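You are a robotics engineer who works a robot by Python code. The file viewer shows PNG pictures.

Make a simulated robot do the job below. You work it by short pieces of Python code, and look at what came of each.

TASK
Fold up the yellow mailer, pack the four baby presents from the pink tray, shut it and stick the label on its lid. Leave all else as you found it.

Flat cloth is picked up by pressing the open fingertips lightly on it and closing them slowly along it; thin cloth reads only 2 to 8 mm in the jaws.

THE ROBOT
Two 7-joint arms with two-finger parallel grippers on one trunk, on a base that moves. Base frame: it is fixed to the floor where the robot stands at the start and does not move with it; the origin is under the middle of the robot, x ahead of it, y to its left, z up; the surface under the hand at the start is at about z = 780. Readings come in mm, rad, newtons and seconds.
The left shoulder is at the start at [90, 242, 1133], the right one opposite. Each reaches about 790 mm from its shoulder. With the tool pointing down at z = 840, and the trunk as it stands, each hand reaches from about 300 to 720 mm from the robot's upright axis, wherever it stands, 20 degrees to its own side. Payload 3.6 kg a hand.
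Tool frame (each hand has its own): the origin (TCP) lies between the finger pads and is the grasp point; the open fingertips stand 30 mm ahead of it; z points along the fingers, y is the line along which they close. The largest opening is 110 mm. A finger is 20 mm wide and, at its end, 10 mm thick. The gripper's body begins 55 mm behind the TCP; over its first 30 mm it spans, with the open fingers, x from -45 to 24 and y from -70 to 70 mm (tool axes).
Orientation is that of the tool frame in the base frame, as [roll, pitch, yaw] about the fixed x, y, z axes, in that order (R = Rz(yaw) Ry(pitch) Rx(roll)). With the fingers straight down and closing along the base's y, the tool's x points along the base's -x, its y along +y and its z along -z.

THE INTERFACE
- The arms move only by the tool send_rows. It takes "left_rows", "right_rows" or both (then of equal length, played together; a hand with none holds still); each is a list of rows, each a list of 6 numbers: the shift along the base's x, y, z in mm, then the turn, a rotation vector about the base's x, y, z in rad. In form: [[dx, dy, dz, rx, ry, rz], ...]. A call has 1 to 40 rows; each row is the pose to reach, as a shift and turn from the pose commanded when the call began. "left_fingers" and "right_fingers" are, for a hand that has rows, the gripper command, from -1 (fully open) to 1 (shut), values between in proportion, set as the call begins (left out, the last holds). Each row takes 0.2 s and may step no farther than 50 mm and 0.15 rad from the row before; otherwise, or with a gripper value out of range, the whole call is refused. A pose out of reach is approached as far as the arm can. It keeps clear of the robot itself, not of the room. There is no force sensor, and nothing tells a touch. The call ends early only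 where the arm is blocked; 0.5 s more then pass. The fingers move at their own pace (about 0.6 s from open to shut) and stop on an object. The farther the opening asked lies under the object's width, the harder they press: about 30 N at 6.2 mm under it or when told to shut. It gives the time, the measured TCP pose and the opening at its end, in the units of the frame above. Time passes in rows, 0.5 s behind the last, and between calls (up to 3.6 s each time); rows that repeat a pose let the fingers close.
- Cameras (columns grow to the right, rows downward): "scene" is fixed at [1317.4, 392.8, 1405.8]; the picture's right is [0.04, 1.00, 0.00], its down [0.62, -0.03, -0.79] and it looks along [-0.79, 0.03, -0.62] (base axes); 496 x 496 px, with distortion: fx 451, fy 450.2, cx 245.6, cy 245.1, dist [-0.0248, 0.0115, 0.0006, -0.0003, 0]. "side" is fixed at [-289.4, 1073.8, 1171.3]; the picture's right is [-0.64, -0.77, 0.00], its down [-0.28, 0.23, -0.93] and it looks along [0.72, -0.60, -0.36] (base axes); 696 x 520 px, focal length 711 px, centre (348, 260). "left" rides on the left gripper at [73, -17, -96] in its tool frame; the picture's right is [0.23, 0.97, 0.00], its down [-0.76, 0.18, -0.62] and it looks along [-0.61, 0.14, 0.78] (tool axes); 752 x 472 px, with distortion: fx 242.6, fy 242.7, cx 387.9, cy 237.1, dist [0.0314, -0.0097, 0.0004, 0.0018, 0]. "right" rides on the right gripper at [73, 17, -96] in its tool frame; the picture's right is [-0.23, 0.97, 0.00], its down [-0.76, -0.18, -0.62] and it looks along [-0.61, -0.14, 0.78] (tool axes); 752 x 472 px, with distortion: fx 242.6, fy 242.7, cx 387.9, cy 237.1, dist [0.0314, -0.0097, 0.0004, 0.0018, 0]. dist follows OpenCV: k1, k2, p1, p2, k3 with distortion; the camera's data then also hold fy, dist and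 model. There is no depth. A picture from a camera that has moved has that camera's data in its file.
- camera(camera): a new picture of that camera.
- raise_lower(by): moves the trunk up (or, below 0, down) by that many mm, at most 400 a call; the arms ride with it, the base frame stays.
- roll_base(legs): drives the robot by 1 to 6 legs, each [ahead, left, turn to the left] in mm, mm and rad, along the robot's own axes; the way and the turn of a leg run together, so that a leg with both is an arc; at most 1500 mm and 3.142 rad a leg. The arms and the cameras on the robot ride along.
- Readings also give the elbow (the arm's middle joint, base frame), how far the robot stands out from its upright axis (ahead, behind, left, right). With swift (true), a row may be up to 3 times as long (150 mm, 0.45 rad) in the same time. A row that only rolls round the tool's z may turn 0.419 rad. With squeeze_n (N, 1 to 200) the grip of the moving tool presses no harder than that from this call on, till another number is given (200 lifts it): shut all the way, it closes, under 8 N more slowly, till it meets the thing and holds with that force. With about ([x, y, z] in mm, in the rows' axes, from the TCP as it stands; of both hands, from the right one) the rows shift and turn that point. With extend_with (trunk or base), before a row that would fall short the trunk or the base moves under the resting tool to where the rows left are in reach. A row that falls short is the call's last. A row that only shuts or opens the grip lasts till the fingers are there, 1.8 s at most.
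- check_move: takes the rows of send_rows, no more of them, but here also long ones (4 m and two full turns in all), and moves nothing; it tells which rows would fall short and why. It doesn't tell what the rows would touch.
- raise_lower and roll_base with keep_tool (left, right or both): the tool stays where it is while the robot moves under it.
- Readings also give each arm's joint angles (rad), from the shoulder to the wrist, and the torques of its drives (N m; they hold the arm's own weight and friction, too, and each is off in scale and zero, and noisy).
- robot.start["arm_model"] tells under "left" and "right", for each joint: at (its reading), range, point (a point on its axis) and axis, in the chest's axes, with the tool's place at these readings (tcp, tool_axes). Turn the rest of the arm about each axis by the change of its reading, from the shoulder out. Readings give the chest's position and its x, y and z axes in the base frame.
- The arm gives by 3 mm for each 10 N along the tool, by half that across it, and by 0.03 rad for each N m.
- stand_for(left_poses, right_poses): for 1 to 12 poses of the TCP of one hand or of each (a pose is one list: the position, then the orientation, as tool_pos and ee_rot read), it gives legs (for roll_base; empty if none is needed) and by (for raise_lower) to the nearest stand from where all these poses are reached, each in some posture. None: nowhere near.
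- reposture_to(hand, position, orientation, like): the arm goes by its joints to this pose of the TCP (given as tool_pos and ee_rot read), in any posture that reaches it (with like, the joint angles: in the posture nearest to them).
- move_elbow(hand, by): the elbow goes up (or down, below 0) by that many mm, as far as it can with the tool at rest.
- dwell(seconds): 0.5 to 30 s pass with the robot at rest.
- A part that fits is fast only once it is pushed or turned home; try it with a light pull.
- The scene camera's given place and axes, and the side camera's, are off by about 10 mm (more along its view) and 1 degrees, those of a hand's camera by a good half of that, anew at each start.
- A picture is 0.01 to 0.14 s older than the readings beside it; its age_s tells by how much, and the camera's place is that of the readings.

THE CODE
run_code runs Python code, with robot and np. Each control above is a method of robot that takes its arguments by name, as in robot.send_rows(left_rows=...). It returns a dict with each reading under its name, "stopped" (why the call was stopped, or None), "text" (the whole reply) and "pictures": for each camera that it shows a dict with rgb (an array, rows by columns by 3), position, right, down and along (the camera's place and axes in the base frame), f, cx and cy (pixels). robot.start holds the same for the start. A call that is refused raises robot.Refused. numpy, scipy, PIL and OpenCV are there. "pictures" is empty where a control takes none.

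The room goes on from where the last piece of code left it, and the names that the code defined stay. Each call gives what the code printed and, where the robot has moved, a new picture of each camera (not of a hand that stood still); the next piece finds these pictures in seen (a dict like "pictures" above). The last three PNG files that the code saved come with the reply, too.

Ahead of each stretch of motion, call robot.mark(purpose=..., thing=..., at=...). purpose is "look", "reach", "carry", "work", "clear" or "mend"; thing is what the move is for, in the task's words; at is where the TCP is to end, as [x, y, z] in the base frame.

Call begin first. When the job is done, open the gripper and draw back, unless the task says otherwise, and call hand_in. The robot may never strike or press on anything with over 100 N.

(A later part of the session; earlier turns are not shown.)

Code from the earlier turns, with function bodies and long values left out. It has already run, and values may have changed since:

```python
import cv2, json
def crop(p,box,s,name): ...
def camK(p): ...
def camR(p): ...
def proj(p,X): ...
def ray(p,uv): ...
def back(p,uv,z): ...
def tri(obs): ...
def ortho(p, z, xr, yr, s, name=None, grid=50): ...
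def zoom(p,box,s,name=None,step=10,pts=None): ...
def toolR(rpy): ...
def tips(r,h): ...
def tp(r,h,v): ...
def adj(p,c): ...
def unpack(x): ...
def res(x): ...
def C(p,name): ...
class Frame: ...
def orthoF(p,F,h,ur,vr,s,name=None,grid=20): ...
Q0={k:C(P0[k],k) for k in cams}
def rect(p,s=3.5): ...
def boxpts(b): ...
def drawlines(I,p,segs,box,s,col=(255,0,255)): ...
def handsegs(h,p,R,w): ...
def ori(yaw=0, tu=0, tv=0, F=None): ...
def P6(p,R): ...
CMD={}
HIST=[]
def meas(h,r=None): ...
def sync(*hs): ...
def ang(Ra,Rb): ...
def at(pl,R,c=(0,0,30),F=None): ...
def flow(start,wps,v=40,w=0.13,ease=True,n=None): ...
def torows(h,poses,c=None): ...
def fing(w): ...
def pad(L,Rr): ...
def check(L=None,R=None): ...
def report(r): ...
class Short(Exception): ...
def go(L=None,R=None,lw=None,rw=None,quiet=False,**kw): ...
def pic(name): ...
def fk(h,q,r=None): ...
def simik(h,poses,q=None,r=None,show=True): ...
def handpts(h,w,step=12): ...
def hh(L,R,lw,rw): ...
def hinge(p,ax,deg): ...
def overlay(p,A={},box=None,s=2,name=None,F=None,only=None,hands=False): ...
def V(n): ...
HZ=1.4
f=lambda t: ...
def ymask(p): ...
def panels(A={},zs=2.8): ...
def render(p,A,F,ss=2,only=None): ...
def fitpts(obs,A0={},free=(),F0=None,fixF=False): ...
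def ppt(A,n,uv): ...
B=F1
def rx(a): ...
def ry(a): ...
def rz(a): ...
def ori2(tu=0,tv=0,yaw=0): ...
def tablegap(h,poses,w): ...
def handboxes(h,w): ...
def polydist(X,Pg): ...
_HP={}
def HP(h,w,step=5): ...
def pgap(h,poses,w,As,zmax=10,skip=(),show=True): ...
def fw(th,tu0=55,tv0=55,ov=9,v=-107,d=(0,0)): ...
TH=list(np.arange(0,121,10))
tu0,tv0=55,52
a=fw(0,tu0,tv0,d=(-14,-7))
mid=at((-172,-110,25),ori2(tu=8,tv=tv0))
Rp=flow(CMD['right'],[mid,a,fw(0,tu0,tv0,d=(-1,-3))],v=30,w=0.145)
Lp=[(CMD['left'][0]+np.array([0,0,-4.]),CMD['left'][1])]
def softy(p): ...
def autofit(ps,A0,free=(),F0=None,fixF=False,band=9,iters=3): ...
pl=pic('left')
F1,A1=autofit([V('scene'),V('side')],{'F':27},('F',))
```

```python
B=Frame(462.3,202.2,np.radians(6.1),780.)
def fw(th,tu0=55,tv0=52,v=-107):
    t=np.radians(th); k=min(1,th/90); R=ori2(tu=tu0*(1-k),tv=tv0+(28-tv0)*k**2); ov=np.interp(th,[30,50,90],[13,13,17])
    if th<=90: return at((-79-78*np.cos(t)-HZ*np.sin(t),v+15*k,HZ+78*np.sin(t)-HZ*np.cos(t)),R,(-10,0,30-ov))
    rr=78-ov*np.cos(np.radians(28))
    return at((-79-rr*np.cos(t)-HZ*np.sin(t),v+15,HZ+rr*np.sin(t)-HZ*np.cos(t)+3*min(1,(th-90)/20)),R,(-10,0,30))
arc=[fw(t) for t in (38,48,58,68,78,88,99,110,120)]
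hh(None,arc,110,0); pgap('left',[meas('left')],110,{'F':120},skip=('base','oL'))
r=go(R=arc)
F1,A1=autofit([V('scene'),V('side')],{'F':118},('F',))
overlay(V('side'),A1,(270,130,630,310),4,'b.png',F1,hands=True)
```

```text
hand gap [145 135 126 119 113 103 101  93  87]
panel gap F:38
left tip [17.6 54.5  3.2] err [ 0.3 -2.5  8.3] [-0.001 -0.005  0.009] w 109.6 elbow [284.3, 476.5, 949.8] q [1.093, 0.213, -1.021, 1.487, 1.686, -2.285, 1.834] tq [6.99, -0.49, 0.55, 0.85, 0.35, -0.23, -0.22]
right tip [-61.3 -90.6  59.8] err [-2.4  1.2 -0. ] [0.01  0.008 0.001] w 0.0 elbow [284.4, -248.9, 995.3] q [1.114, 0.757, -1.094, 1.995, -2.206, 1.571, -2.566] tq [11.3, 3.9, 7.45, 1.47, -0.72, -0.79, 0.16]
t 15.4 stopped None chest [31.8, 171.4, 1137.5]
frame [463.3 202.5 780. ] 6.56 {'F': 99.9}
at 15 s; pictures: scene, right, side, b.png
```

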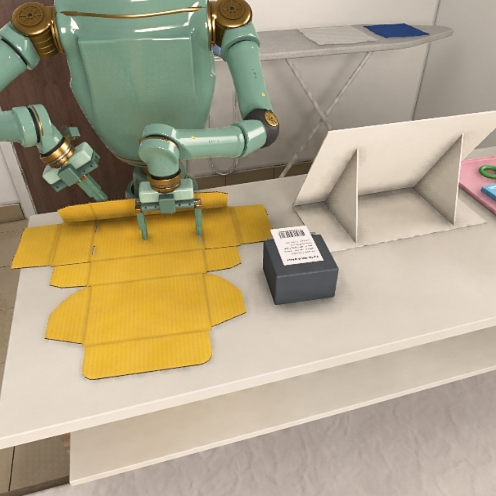

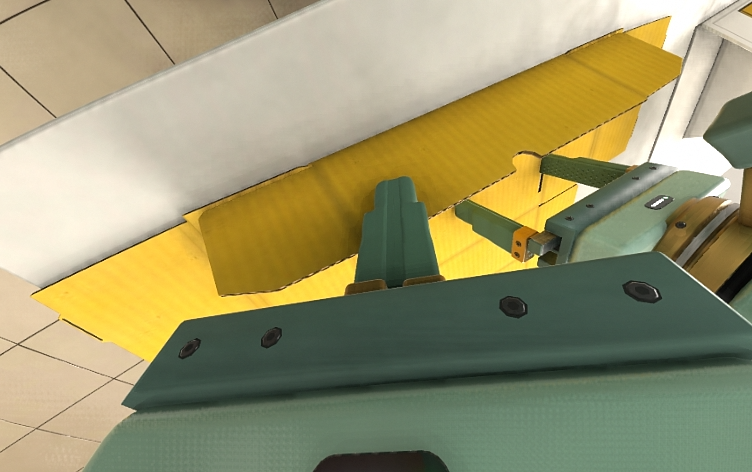

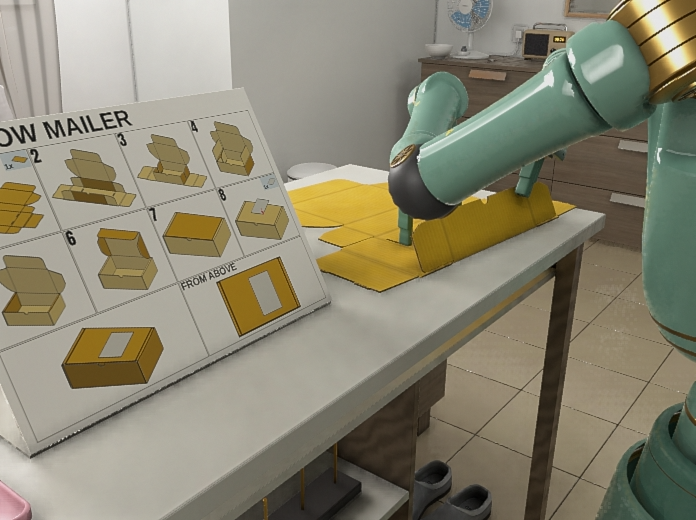

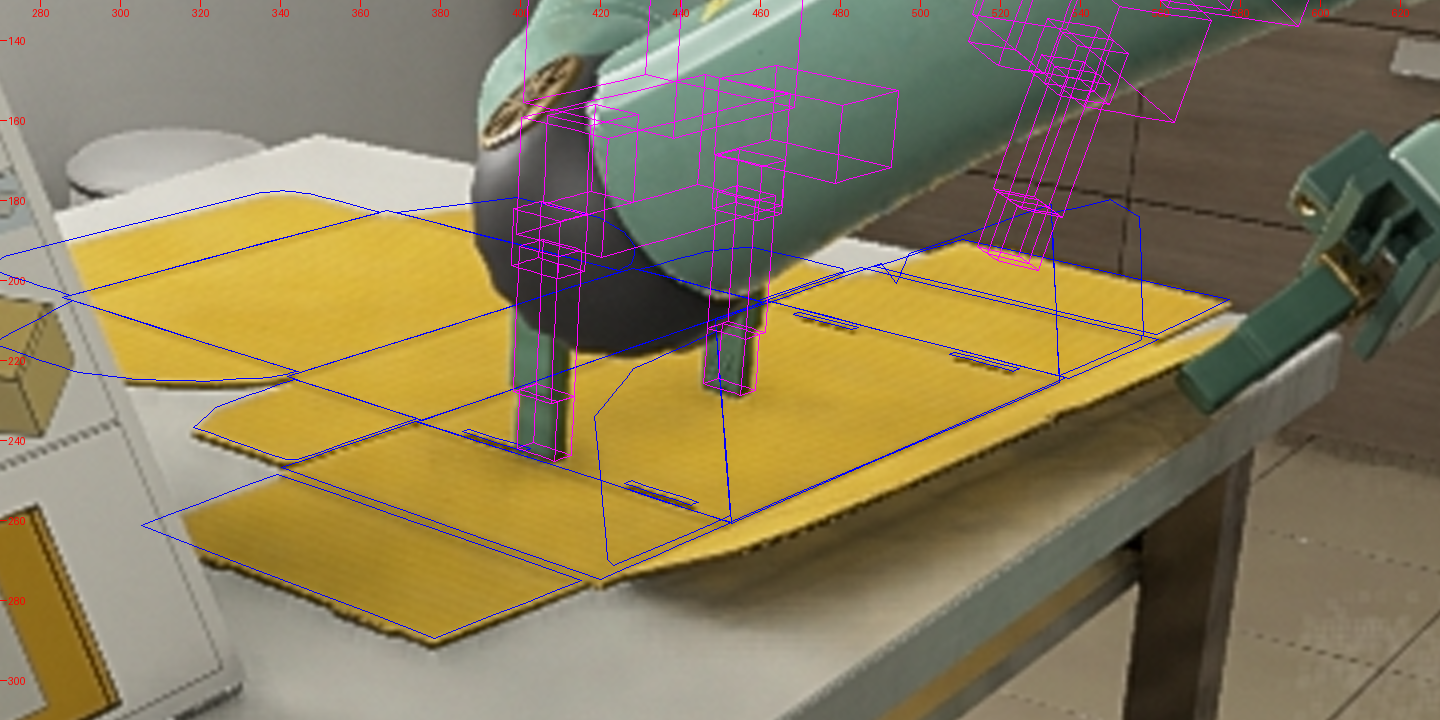

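```python
F1,A1=autofit([V('scene'),V('side'),V('right')],{'F':115},('F',))
overlay(V('right'),A1,(0,0,752,370),2,'a.png',F1)
robot.mark(purpose='clear',thing='yellow mailer: front wall',at=list(fw(70)[0]))
r=go(R=[fw(t) for t in (105,88,72)])
ps=[pic(n) for n in('scene','side','right')]
for a0 in(80,92,104):
    F2,A2=autofit(ps,{'F':a0},('F',))
overlay(ps[2],A2,(0,0,752,370),2,'b.png',F2); overlay(ps[1],A2,(270,130,630,310),4,'c.png',F2,hands=True)
```

```text
frame [462.  203.4 780. ] 6.78 {'F': 113.8}
Traceback (most recent call last):
  File "code24", line 5, in <module>
    r=go(R=[fw(t) for t in (105,88,72)])
  File "code10", line 59, in go
    r=robot.send_rows(**k); LAST[0]=r; HIST.append(r)
Refused: row 3 steps farther than a row can; nothing moved
at 15 s; pictures: scene, side, a.png
```

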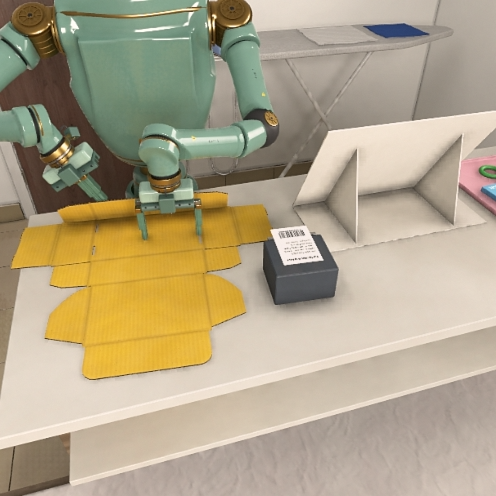

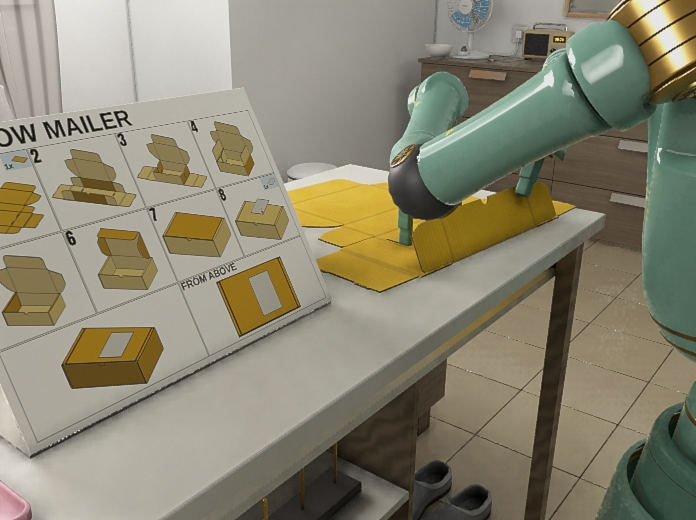

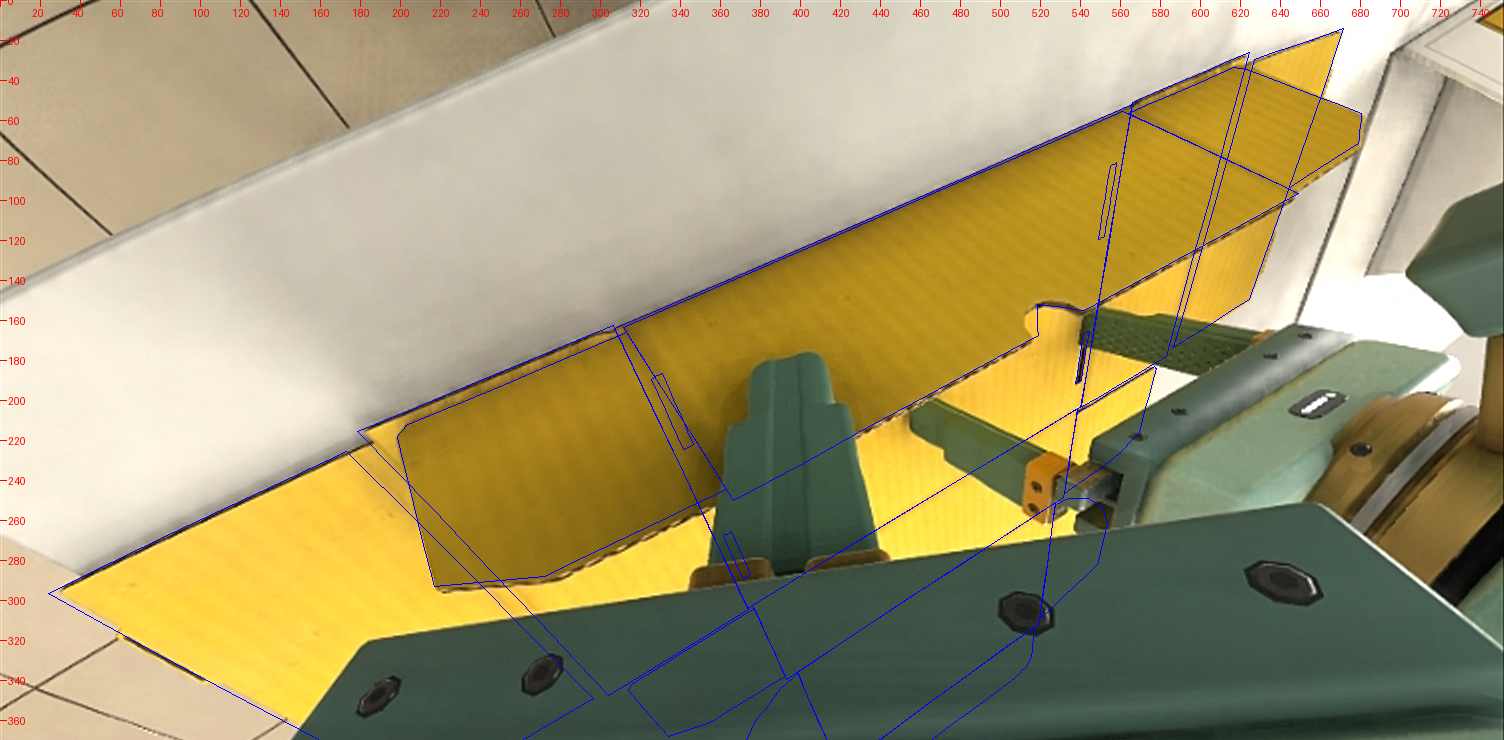

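```python
def sh(pose,d): return (pose[0]+B.R@np.array(d,float),pose[1])
Rp=flow(CMD['right'],[sh(CMD['right'],(-25,-2,3)),sh(CMD['right'],(-52,-10,0))],v=18)
robot.mark(purpose='clear',thing='yellow mailer: front wall',at=list(Rp[-1][0]))
r=go(R=Rp)
ps=[pic(n) for n in('scene','side','right')]
for a0 in(80,92,104):
    F2,A2=autofit(ps,{'F':a0},('F',))
overlay(ps[2],A2,(0,0,752,370),2,'b.png',F2); overlay(ps[1],A2,(270,130,630,310),4,'c.png',F2,hands=True)
```

```text
left tip [17.6 54.5  3.2] err [ 0.3 -2.5  8.3] [-0.001 -0.003  0.009] w 109.6 elbow [284.3, 476.5, 949.8] q [1.091, 0.213, -1.019, 1.487, 1.686, -2.286, 1.834] tq [7.34, -0.27, 0.47, 1.01, 0.38, -0.22, -0.16]
right tip [-110.9 -101.9   60.7] err [-0.3 -0.1  1. ] [ 0.006 -0.    -0.003] w 0.0 elbow [257.5, -277.0, 998.9] q [1.04, 0.873, -1.086, 2.204, -2.241, 1.536, -2.452] tq [10.03, 3.28, 6.85, 2.17, 0.1, -0.46, 0.09]
t 16.6 stopped None chest [32.0, 171.2, 1137.5]
frame [460.9 202.8 780. ] 6.82 {'F': 73.9}
frame [461.  202.9 780. ] 6.8 {'F': 85.6}
frame [461.  202.8 780. ] 6.77 {'F': 99.5}
at 17 s; pictures: scene, right, side, b.png, c.png
```

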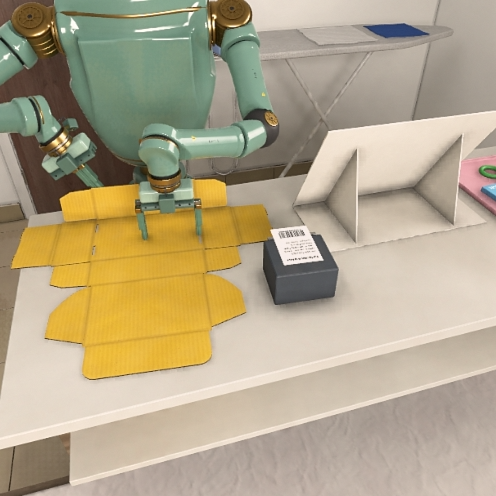

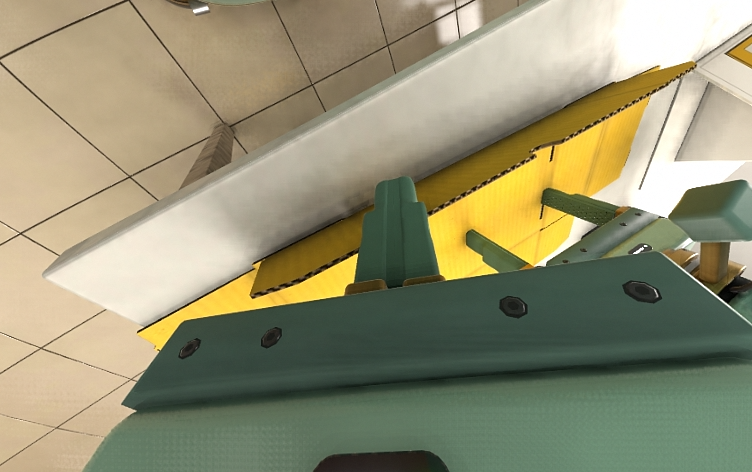

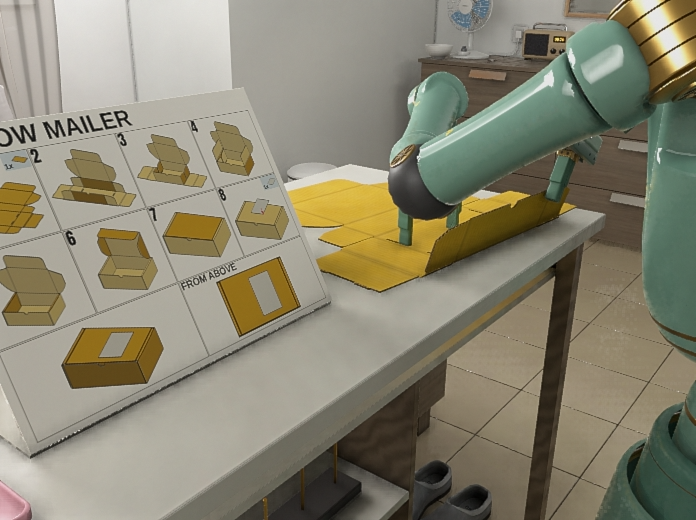

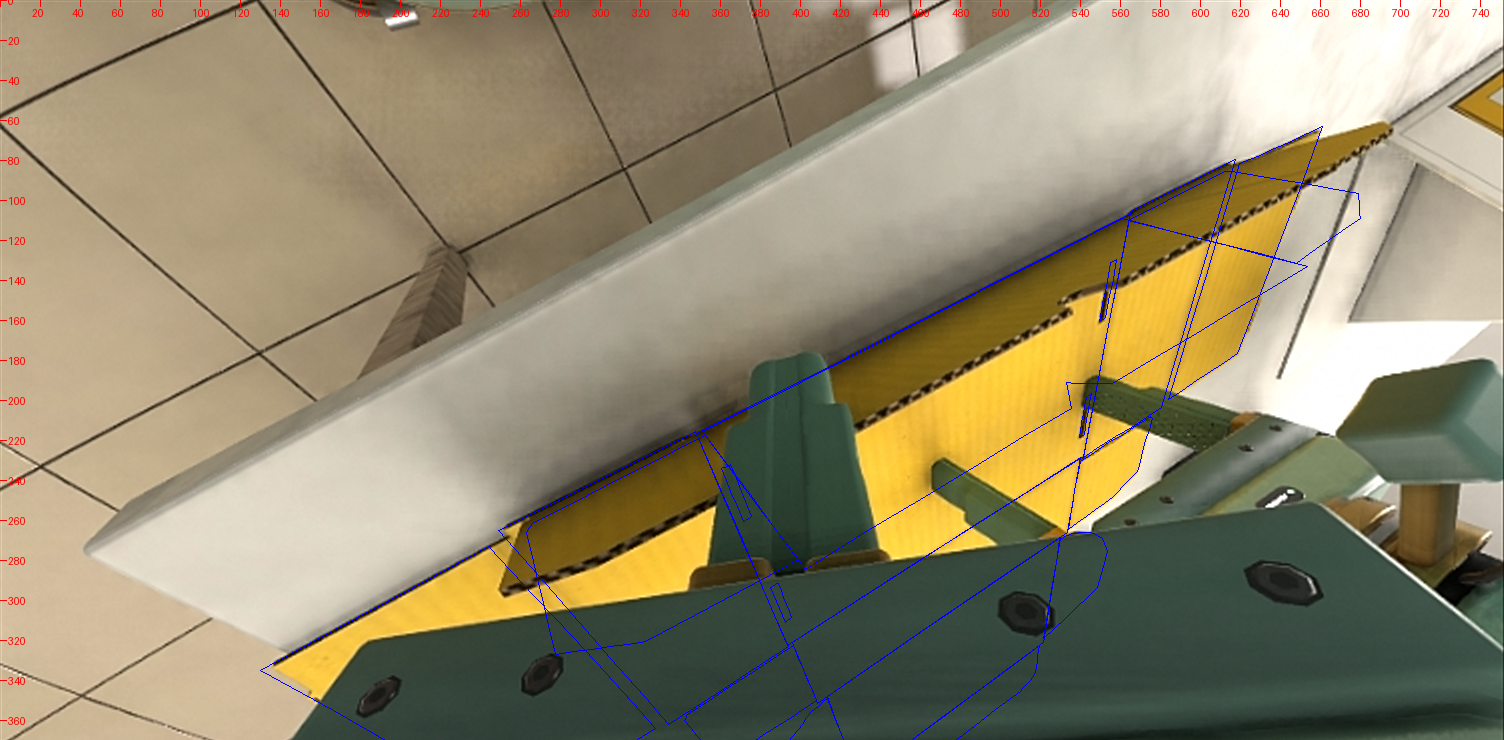

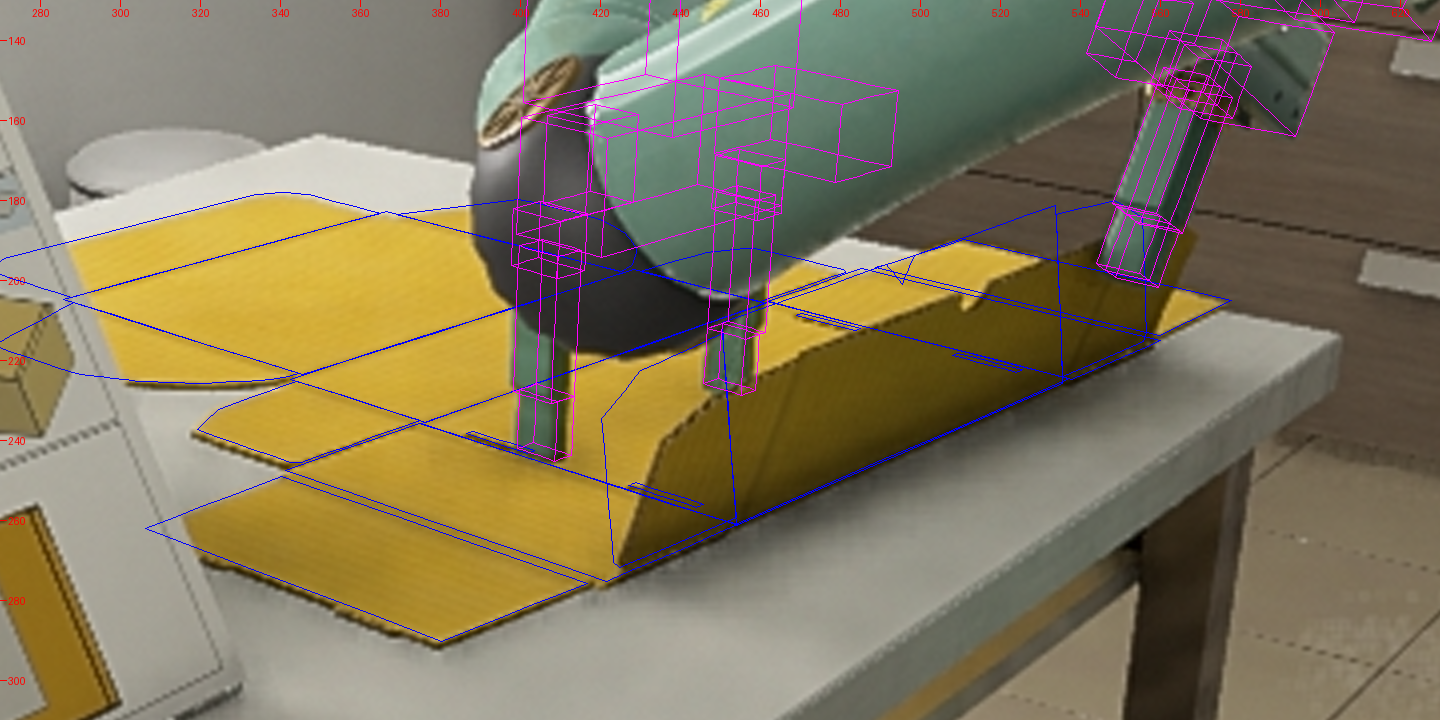

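```python
F2,A2=autofit(ps,{'F':70},('F',))
F2,A2=autofit(ps,{'F':74},('F',))
overlay(ps[2],A2,(220,30,720,330),3,'a.png',F2); overlay(ps[1],A2,(400,160,600,290),7,'b.png',F2,hands=True)
p,R=meas('right'); print(F2.l(p+R@np.array([-10,0,18])), F2.l(F2.w(ppt(A2,'F',(-157,-105)))))
```

```text
frame [460.9 202.9 780. ] 6.8 {'F': 72.2}
frame [460.9 202.9 780. ] 6.8 {'F': 72.3}
[-100.956 -107.251   71.257] [-101.43  -105.      76.119]
at 17 s; pictures: a.png, b.png
```

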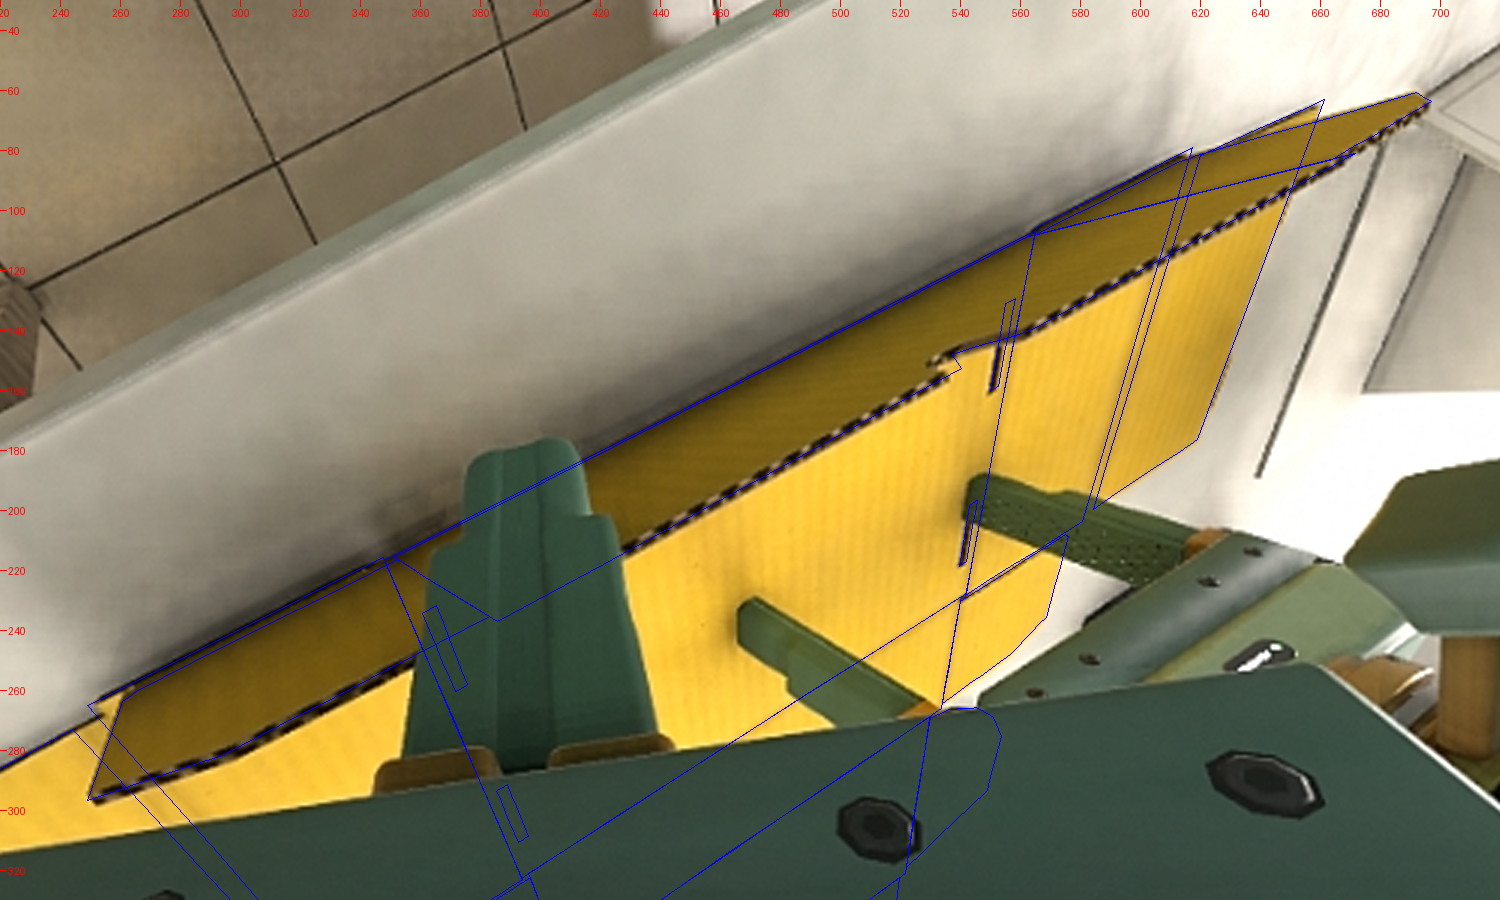

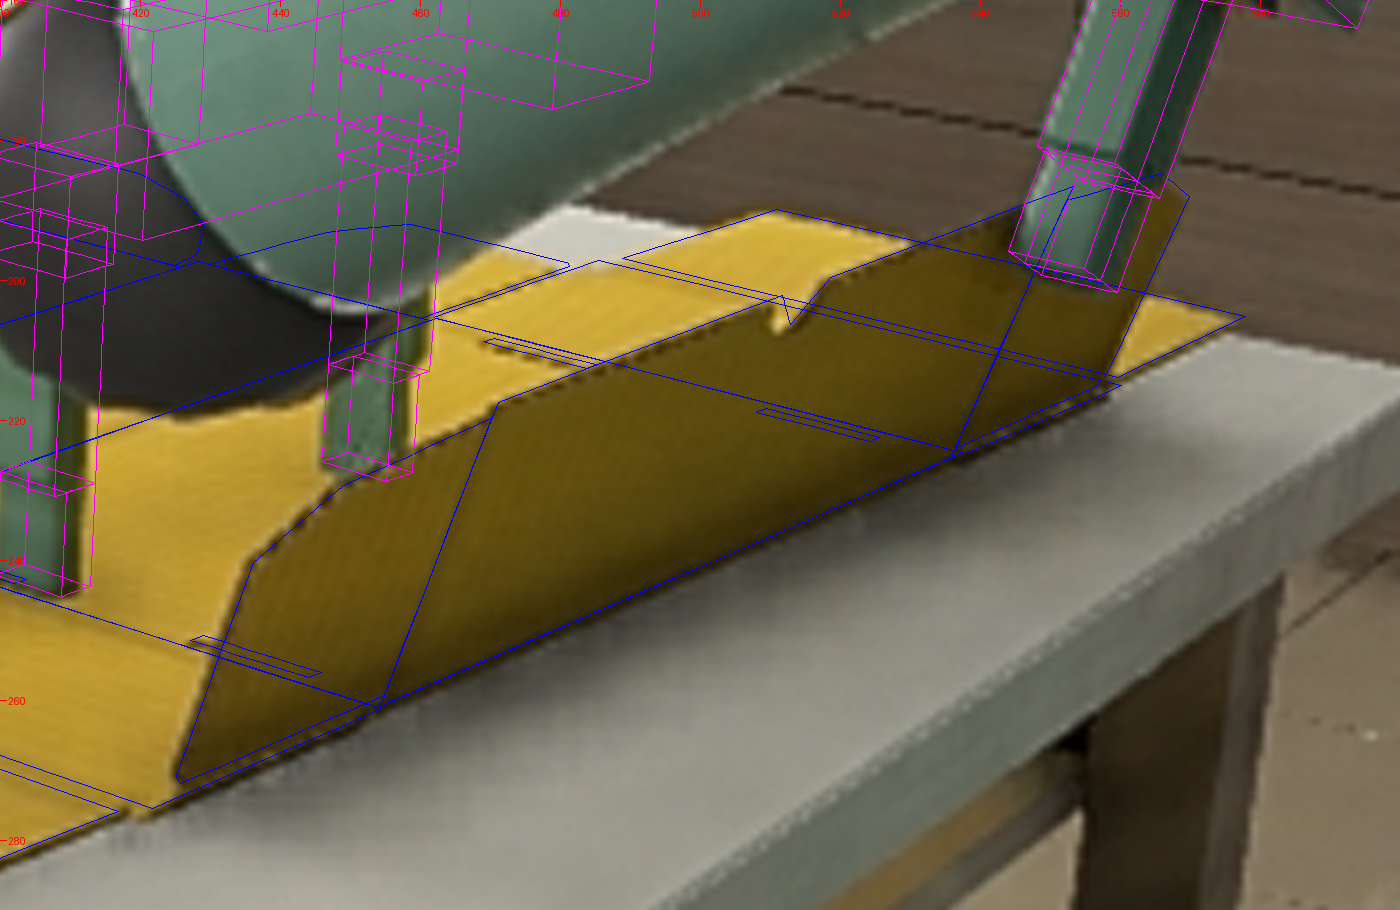

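```python
Rp=flow(CMD['right'],[sh(CMD['right'],(-24,0,-10))],v=14)
robot.mark(purpose='clear',thing='yellow mailer: front wall',at=list(Rp[-1][0]))
r=go(R=Rp)
ps=[pic(n) for n in('scene','side','right')]
for a0 in(55,62,69):
    F2,A2=autofit(ps,{'F':a0},('F',))
```

```text
left tip [17.6 54.5  3.2] err [ 0.3 -2.5  8.3] [-0.001 -0.003  0.009] w 109.6 elbow [284.3, 476.5, 949.8] q [1.093, 0.213, -1.021, 1.487, 1.688, -2.286, 1.834] tq [7.34, -0.53, 0.66, 0.79, 0.39, -0.26, -0.17]
right tip [-134.8 -102.1   50.3] err [-0.2 -0.2  0.6] [ 0.005 -0.    -0.006] w 0.0 elbow [244.2, -284.5, 991.9] q [0.969, 0.902, -1.08, 2.279, -2.297, 1.518, -2.41] tq [8.85, 3.08, 6.22, 2.71, 0.19, -0.48, 0.07]
t 17.6 stopped None chest [32.0, 171.2, 1137.4]
frame [459.  202.8 780. ] 6.78 {'F': 56.1}
frame [459.1 202.3 780. ] 6.88 {'F': 61.3}
frame [459.1 202.3 780. ] 6.87 {'F': 67.6}
at 18 s; pictures: scene, right, side
```

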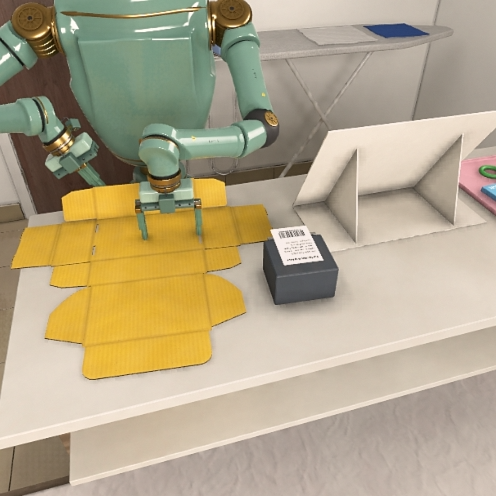

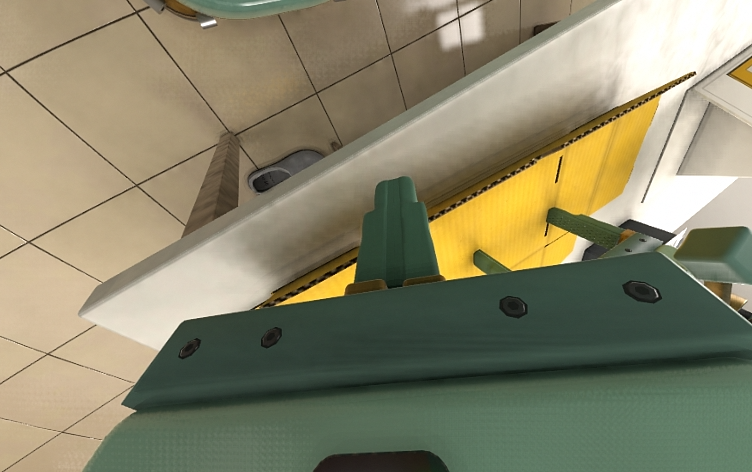

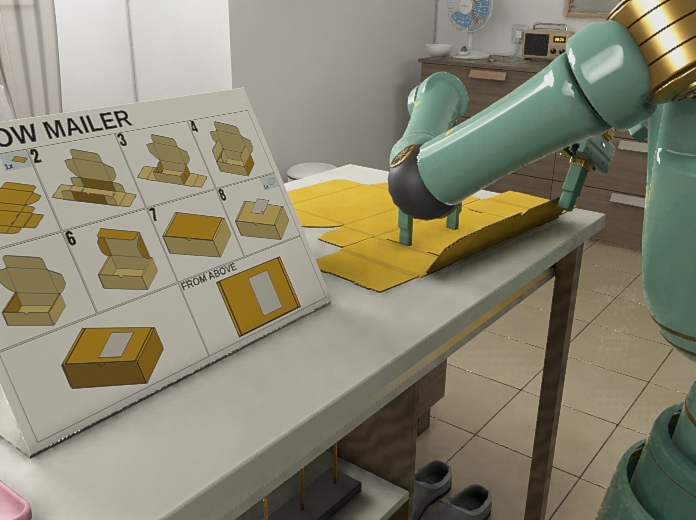

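```python
def autofit(ps,A0,free=(),F0=None,fixF=False,sched=((4,21),(2.5,13),(1.2,9),(0.8,7)),show=True):
    F=F0 or B; A=dict(A0); D=[softy(p) for p in ps]
    for sig,band in sched:
        def un(x):
            A2=dict(A); A2.update({k:A.get(k,0)+d for k,d in zip(free,x[3:])})
            return (F if fixF else Frame(F.o[0]+x[0],F.o[1]+x[1],F.a+x[2]/200,F.o[2])),A2
        G=lambda m:cv2.GaussianBlur(m.astype(np.float32),(0,0),sig)
        Ms=[]
        for p,(y,ok) in zip(ps,D):
            m=render(p,A,F); e=cv2.dilate(((m>0.02)&(m<0.98)).astype(np.uint8),np.ones((band,band)))>0; Ms.append((e&ok,y,ok))
        def rs(x):
            F2,A2=un(x); return np.r_[np.concatenate([G((render(p,A2,F2,3)-y)*ok)[e] for p,(e,y,ok) in zip(ps,Ms)]),x*0.02]
        x=np.zeros(3+len(free))
        for k in range(4):
            r0=rs(x); J=np.array([(rs(x+d)-rs(x-d))/2 for d in np.eye(len(x))]).T
            w=1/(1+(r0/0.4)**2); x=x-np.linalg.solve(J.T@(J*w[:,None]),J.T@(w*r0))
        F,A=un(x)
    if show: print('frame',F.o.round(1),round(np.degrees(F.a),2),{k:round(float(A[k]),1) for k in free})
    return F,A
F2,A2=autofit(ps[:2],{'F':55},('F',))
F2,A2=autofit(ps,A2,('F',))
overlay(ps[2],A2,(220,30,720,330),3,'a.png',F2); overlay(ps[1],A2,(400,160,600,290),7,'b.png',F2,hands=True)
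p,R=meas('right'); print(F2.l(p+R@np.array([-10,0,18])), ppt(A2,'F',(-157,-105)))
for x in HIST: print(x['clock'],x['right_joint torques'],x['right_joint angles'])
```

```text
frame [463.7 201.8 780. ] 7.14 {'F': 57.7}
frame [459.1 202.6 780. ] 6.79 {'F': 56.1}
[-123.047 -107.158   60.849] [-121.311 -105.      66.942]
6.3 [10.19, 0.82, 5.7, 3.06, -0.29, -0.41, 0.09] [1.546, 0.583, -2.009, 2.36, -2.717, 1.4, -1.581]
6.7 [9.95, 0.77, 6.0, 3.12, -0.38, -0.4, 0.14] [1.55, 0.59, -2.005, 2.353, -2.716, 1.386, -1.588]
8.5 [10.27, 0.49, 6.73, 1.4, -0.2, -0.42, 0.12] [1.66, 0.709, -1.843, 2.311, -2.272, 1.257, -1.829]
11.7 [2.72, 7.04, 4.13, 5.64, -0.05, -0.98, 0.12] [0.108, 1.059, -0.906, 2.185, -2.868, 0.033, -2.41]
13.2 [6.96, 6.15, 6.96, 5.83, -0.24, -1.75, 0.06] [0.354, 1.112, -0.953, 2.365, -2.536, 0.487, -2.496]
15.4 [11.3, 3.9, 7.45, 1.47, -0.72, -0.79, 0.16] [1.114, 0.757, -1.094, 1.995, -2.206, 1.571, -2.566]
16.6 [10.03, 3.28, 6.85, 2.17, 0.1, -0.46, 0.09] [1.04, 0.873, -1.086, 2.204, -2.241, 1.536, -2.452]
17.6 [8.85, 3.08, 6.22, 2.71, 0.19, -0.48, 0.07] [0.969, 0.902, -1.08, 2.279, -2.297, 1.518, -2.41]
at 18 s; pictures: a.png, b.png
```

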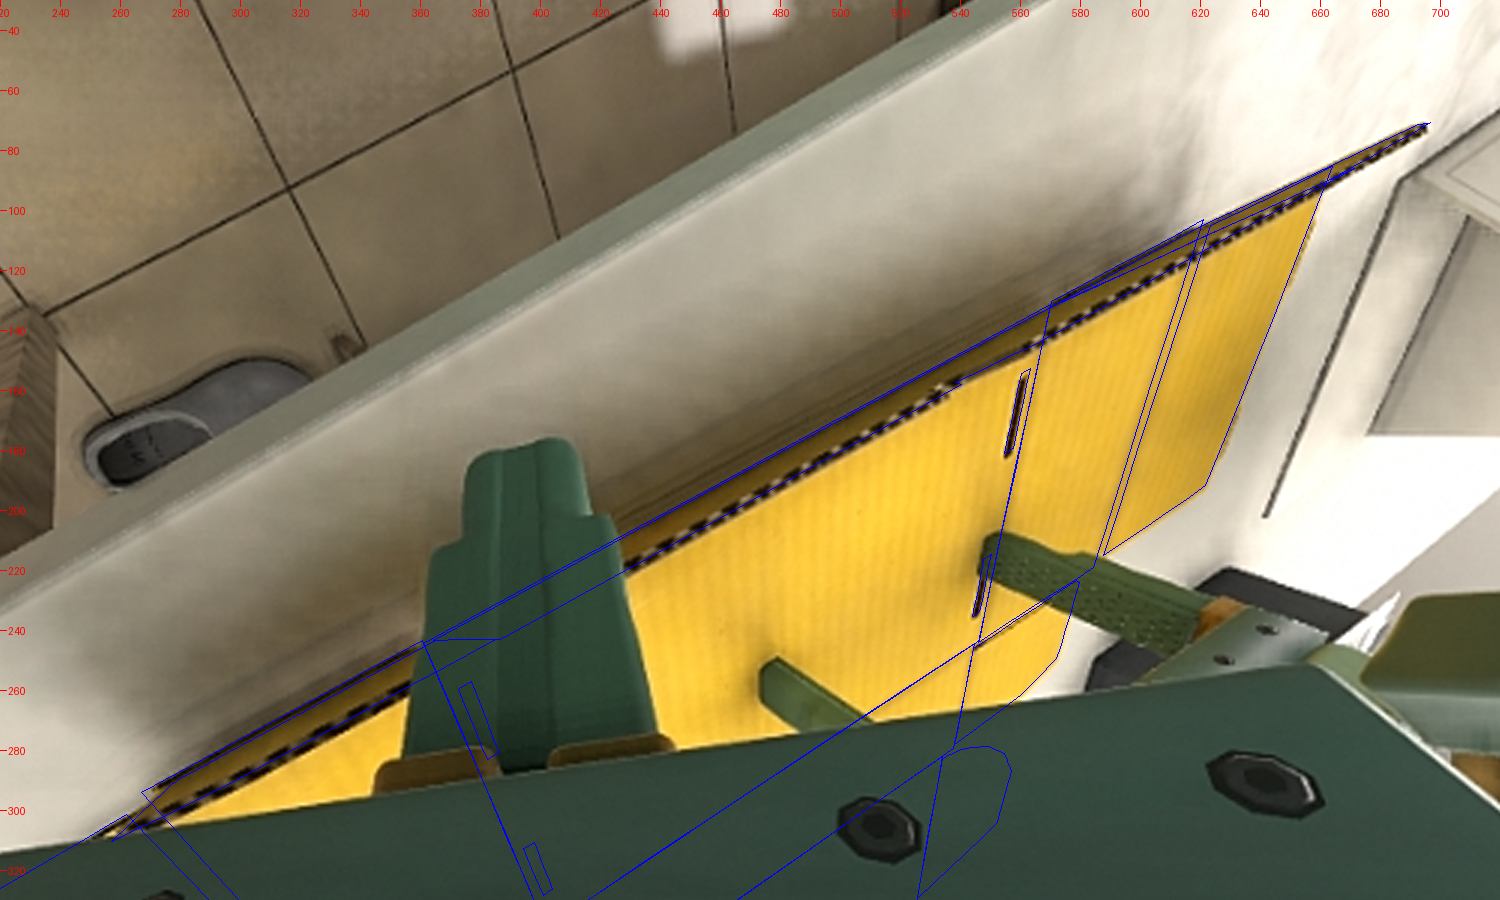

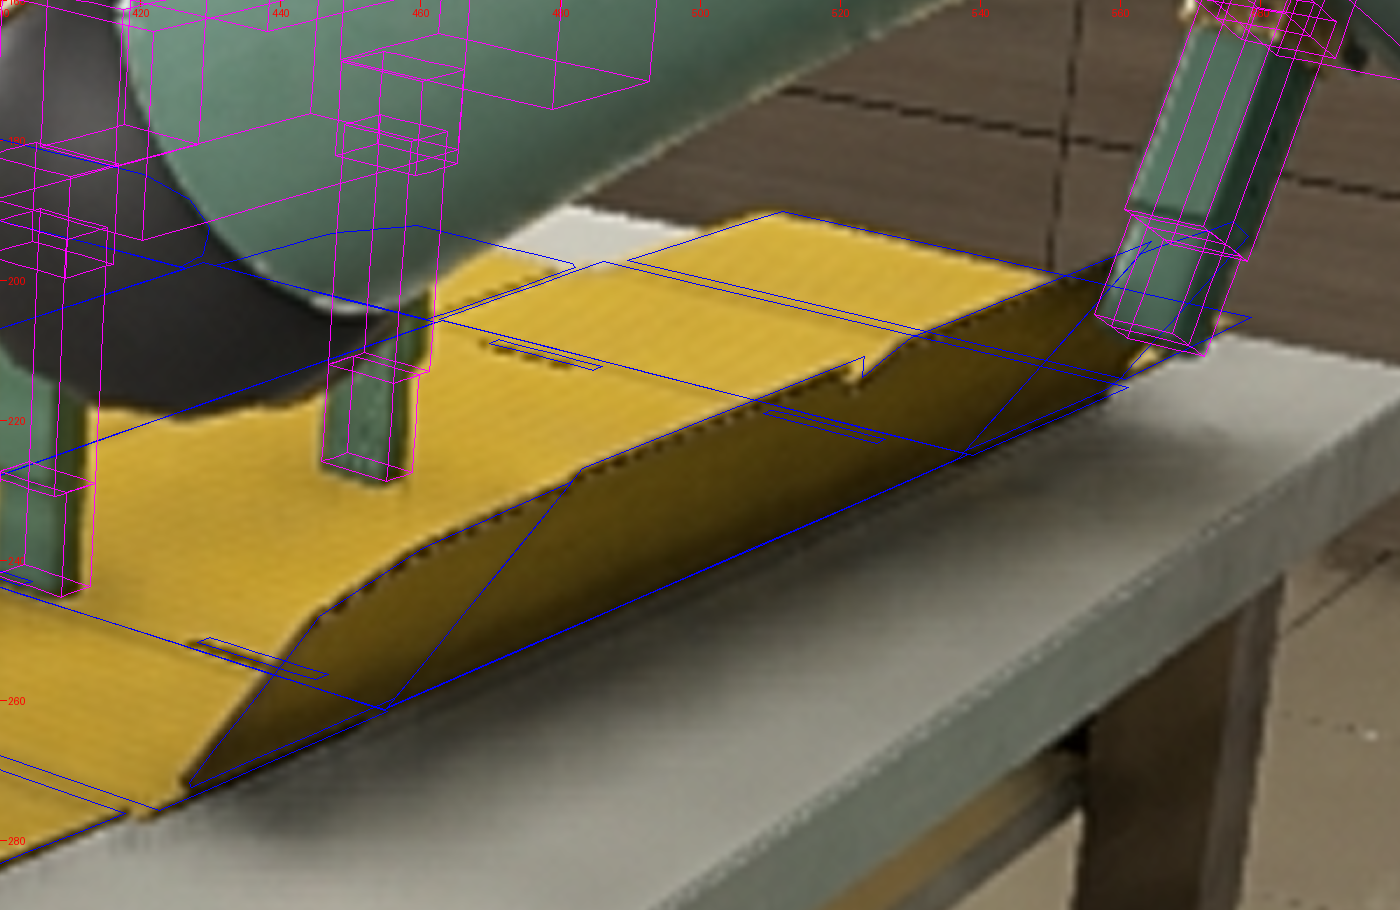

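```python
B=Frame(463.3,202.2,np.radians(6.7),780.)
def fw2(th,rr=62,v=-100):
    t=np.radians(th); R=ori2(tv=28)
    if th<90: return at((-79-78*np.cos(t)-2*np.sin(t),v,HZ+78*np.sin(t)-(78-rr)),R,(-10,-8,30))
    return at((-79-rr*np.cos(t)-2*np.sin(t),v,HZ+rr*np.sin(t)-2*np.cos(t)),R,(-10,-8,30))
arc=[fw2(t) for t in (64,78,93,108,122,135,147,156,162)]
hh(None,arc,110,0); pgap('left',[meas('left')]*3,110,[{'F':t} for t in(120,145,165)],zmax=30,skip=('base','oL')); check(R=arc)
robot.mark(purpose='work',thing='yellow mailer: crease front wall',at=list(arc[-1][0]))
r=go(R=arc)
ps=[pic(n) for n in('scene','side','right')]
overlay(ps[2],{'F':160},(0,0,752,370),2,'a.png'); overlay(ps[1],{'F':160},(400,160,600,290),7,'b.png',hands=True)
```

```text
hand gap [114 112 106  95  87  82  79  78  77]
panel gap F:37 F:18 F:7
every row is in reach
left tip [16.6 56.7  2.8] err [-0.4 -0.3  7.9] [-0.    -0.009  0.005] w 109.7 elbow [282.3, 471.9, 950.3] q [1.089, 0.213, -1.019, 1.485, 1.679, -2.281, 1.826] tq [7.09, -0.95, 0.08, 1.63, 0.81, -0.09, -0.03]
right tip [-34.1 -93.8  36.5] err [-3.4 -1.2 10.1] [0.014 0.    0.005] w 0.0 elbow [290.0, -236.6, 989.7] q [1.112, 0.712, -1.119, 1.84, -2.178, 1.52, -2.676] tq [7.12, 3.68, 2.73, -3.57, -2.99, -1.73, 0.09]
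t 19.9 stopped None chest [29.9, 171.0, 1137.4]
at 21 s; pictures: scene, right, side, a.png, b.png
```

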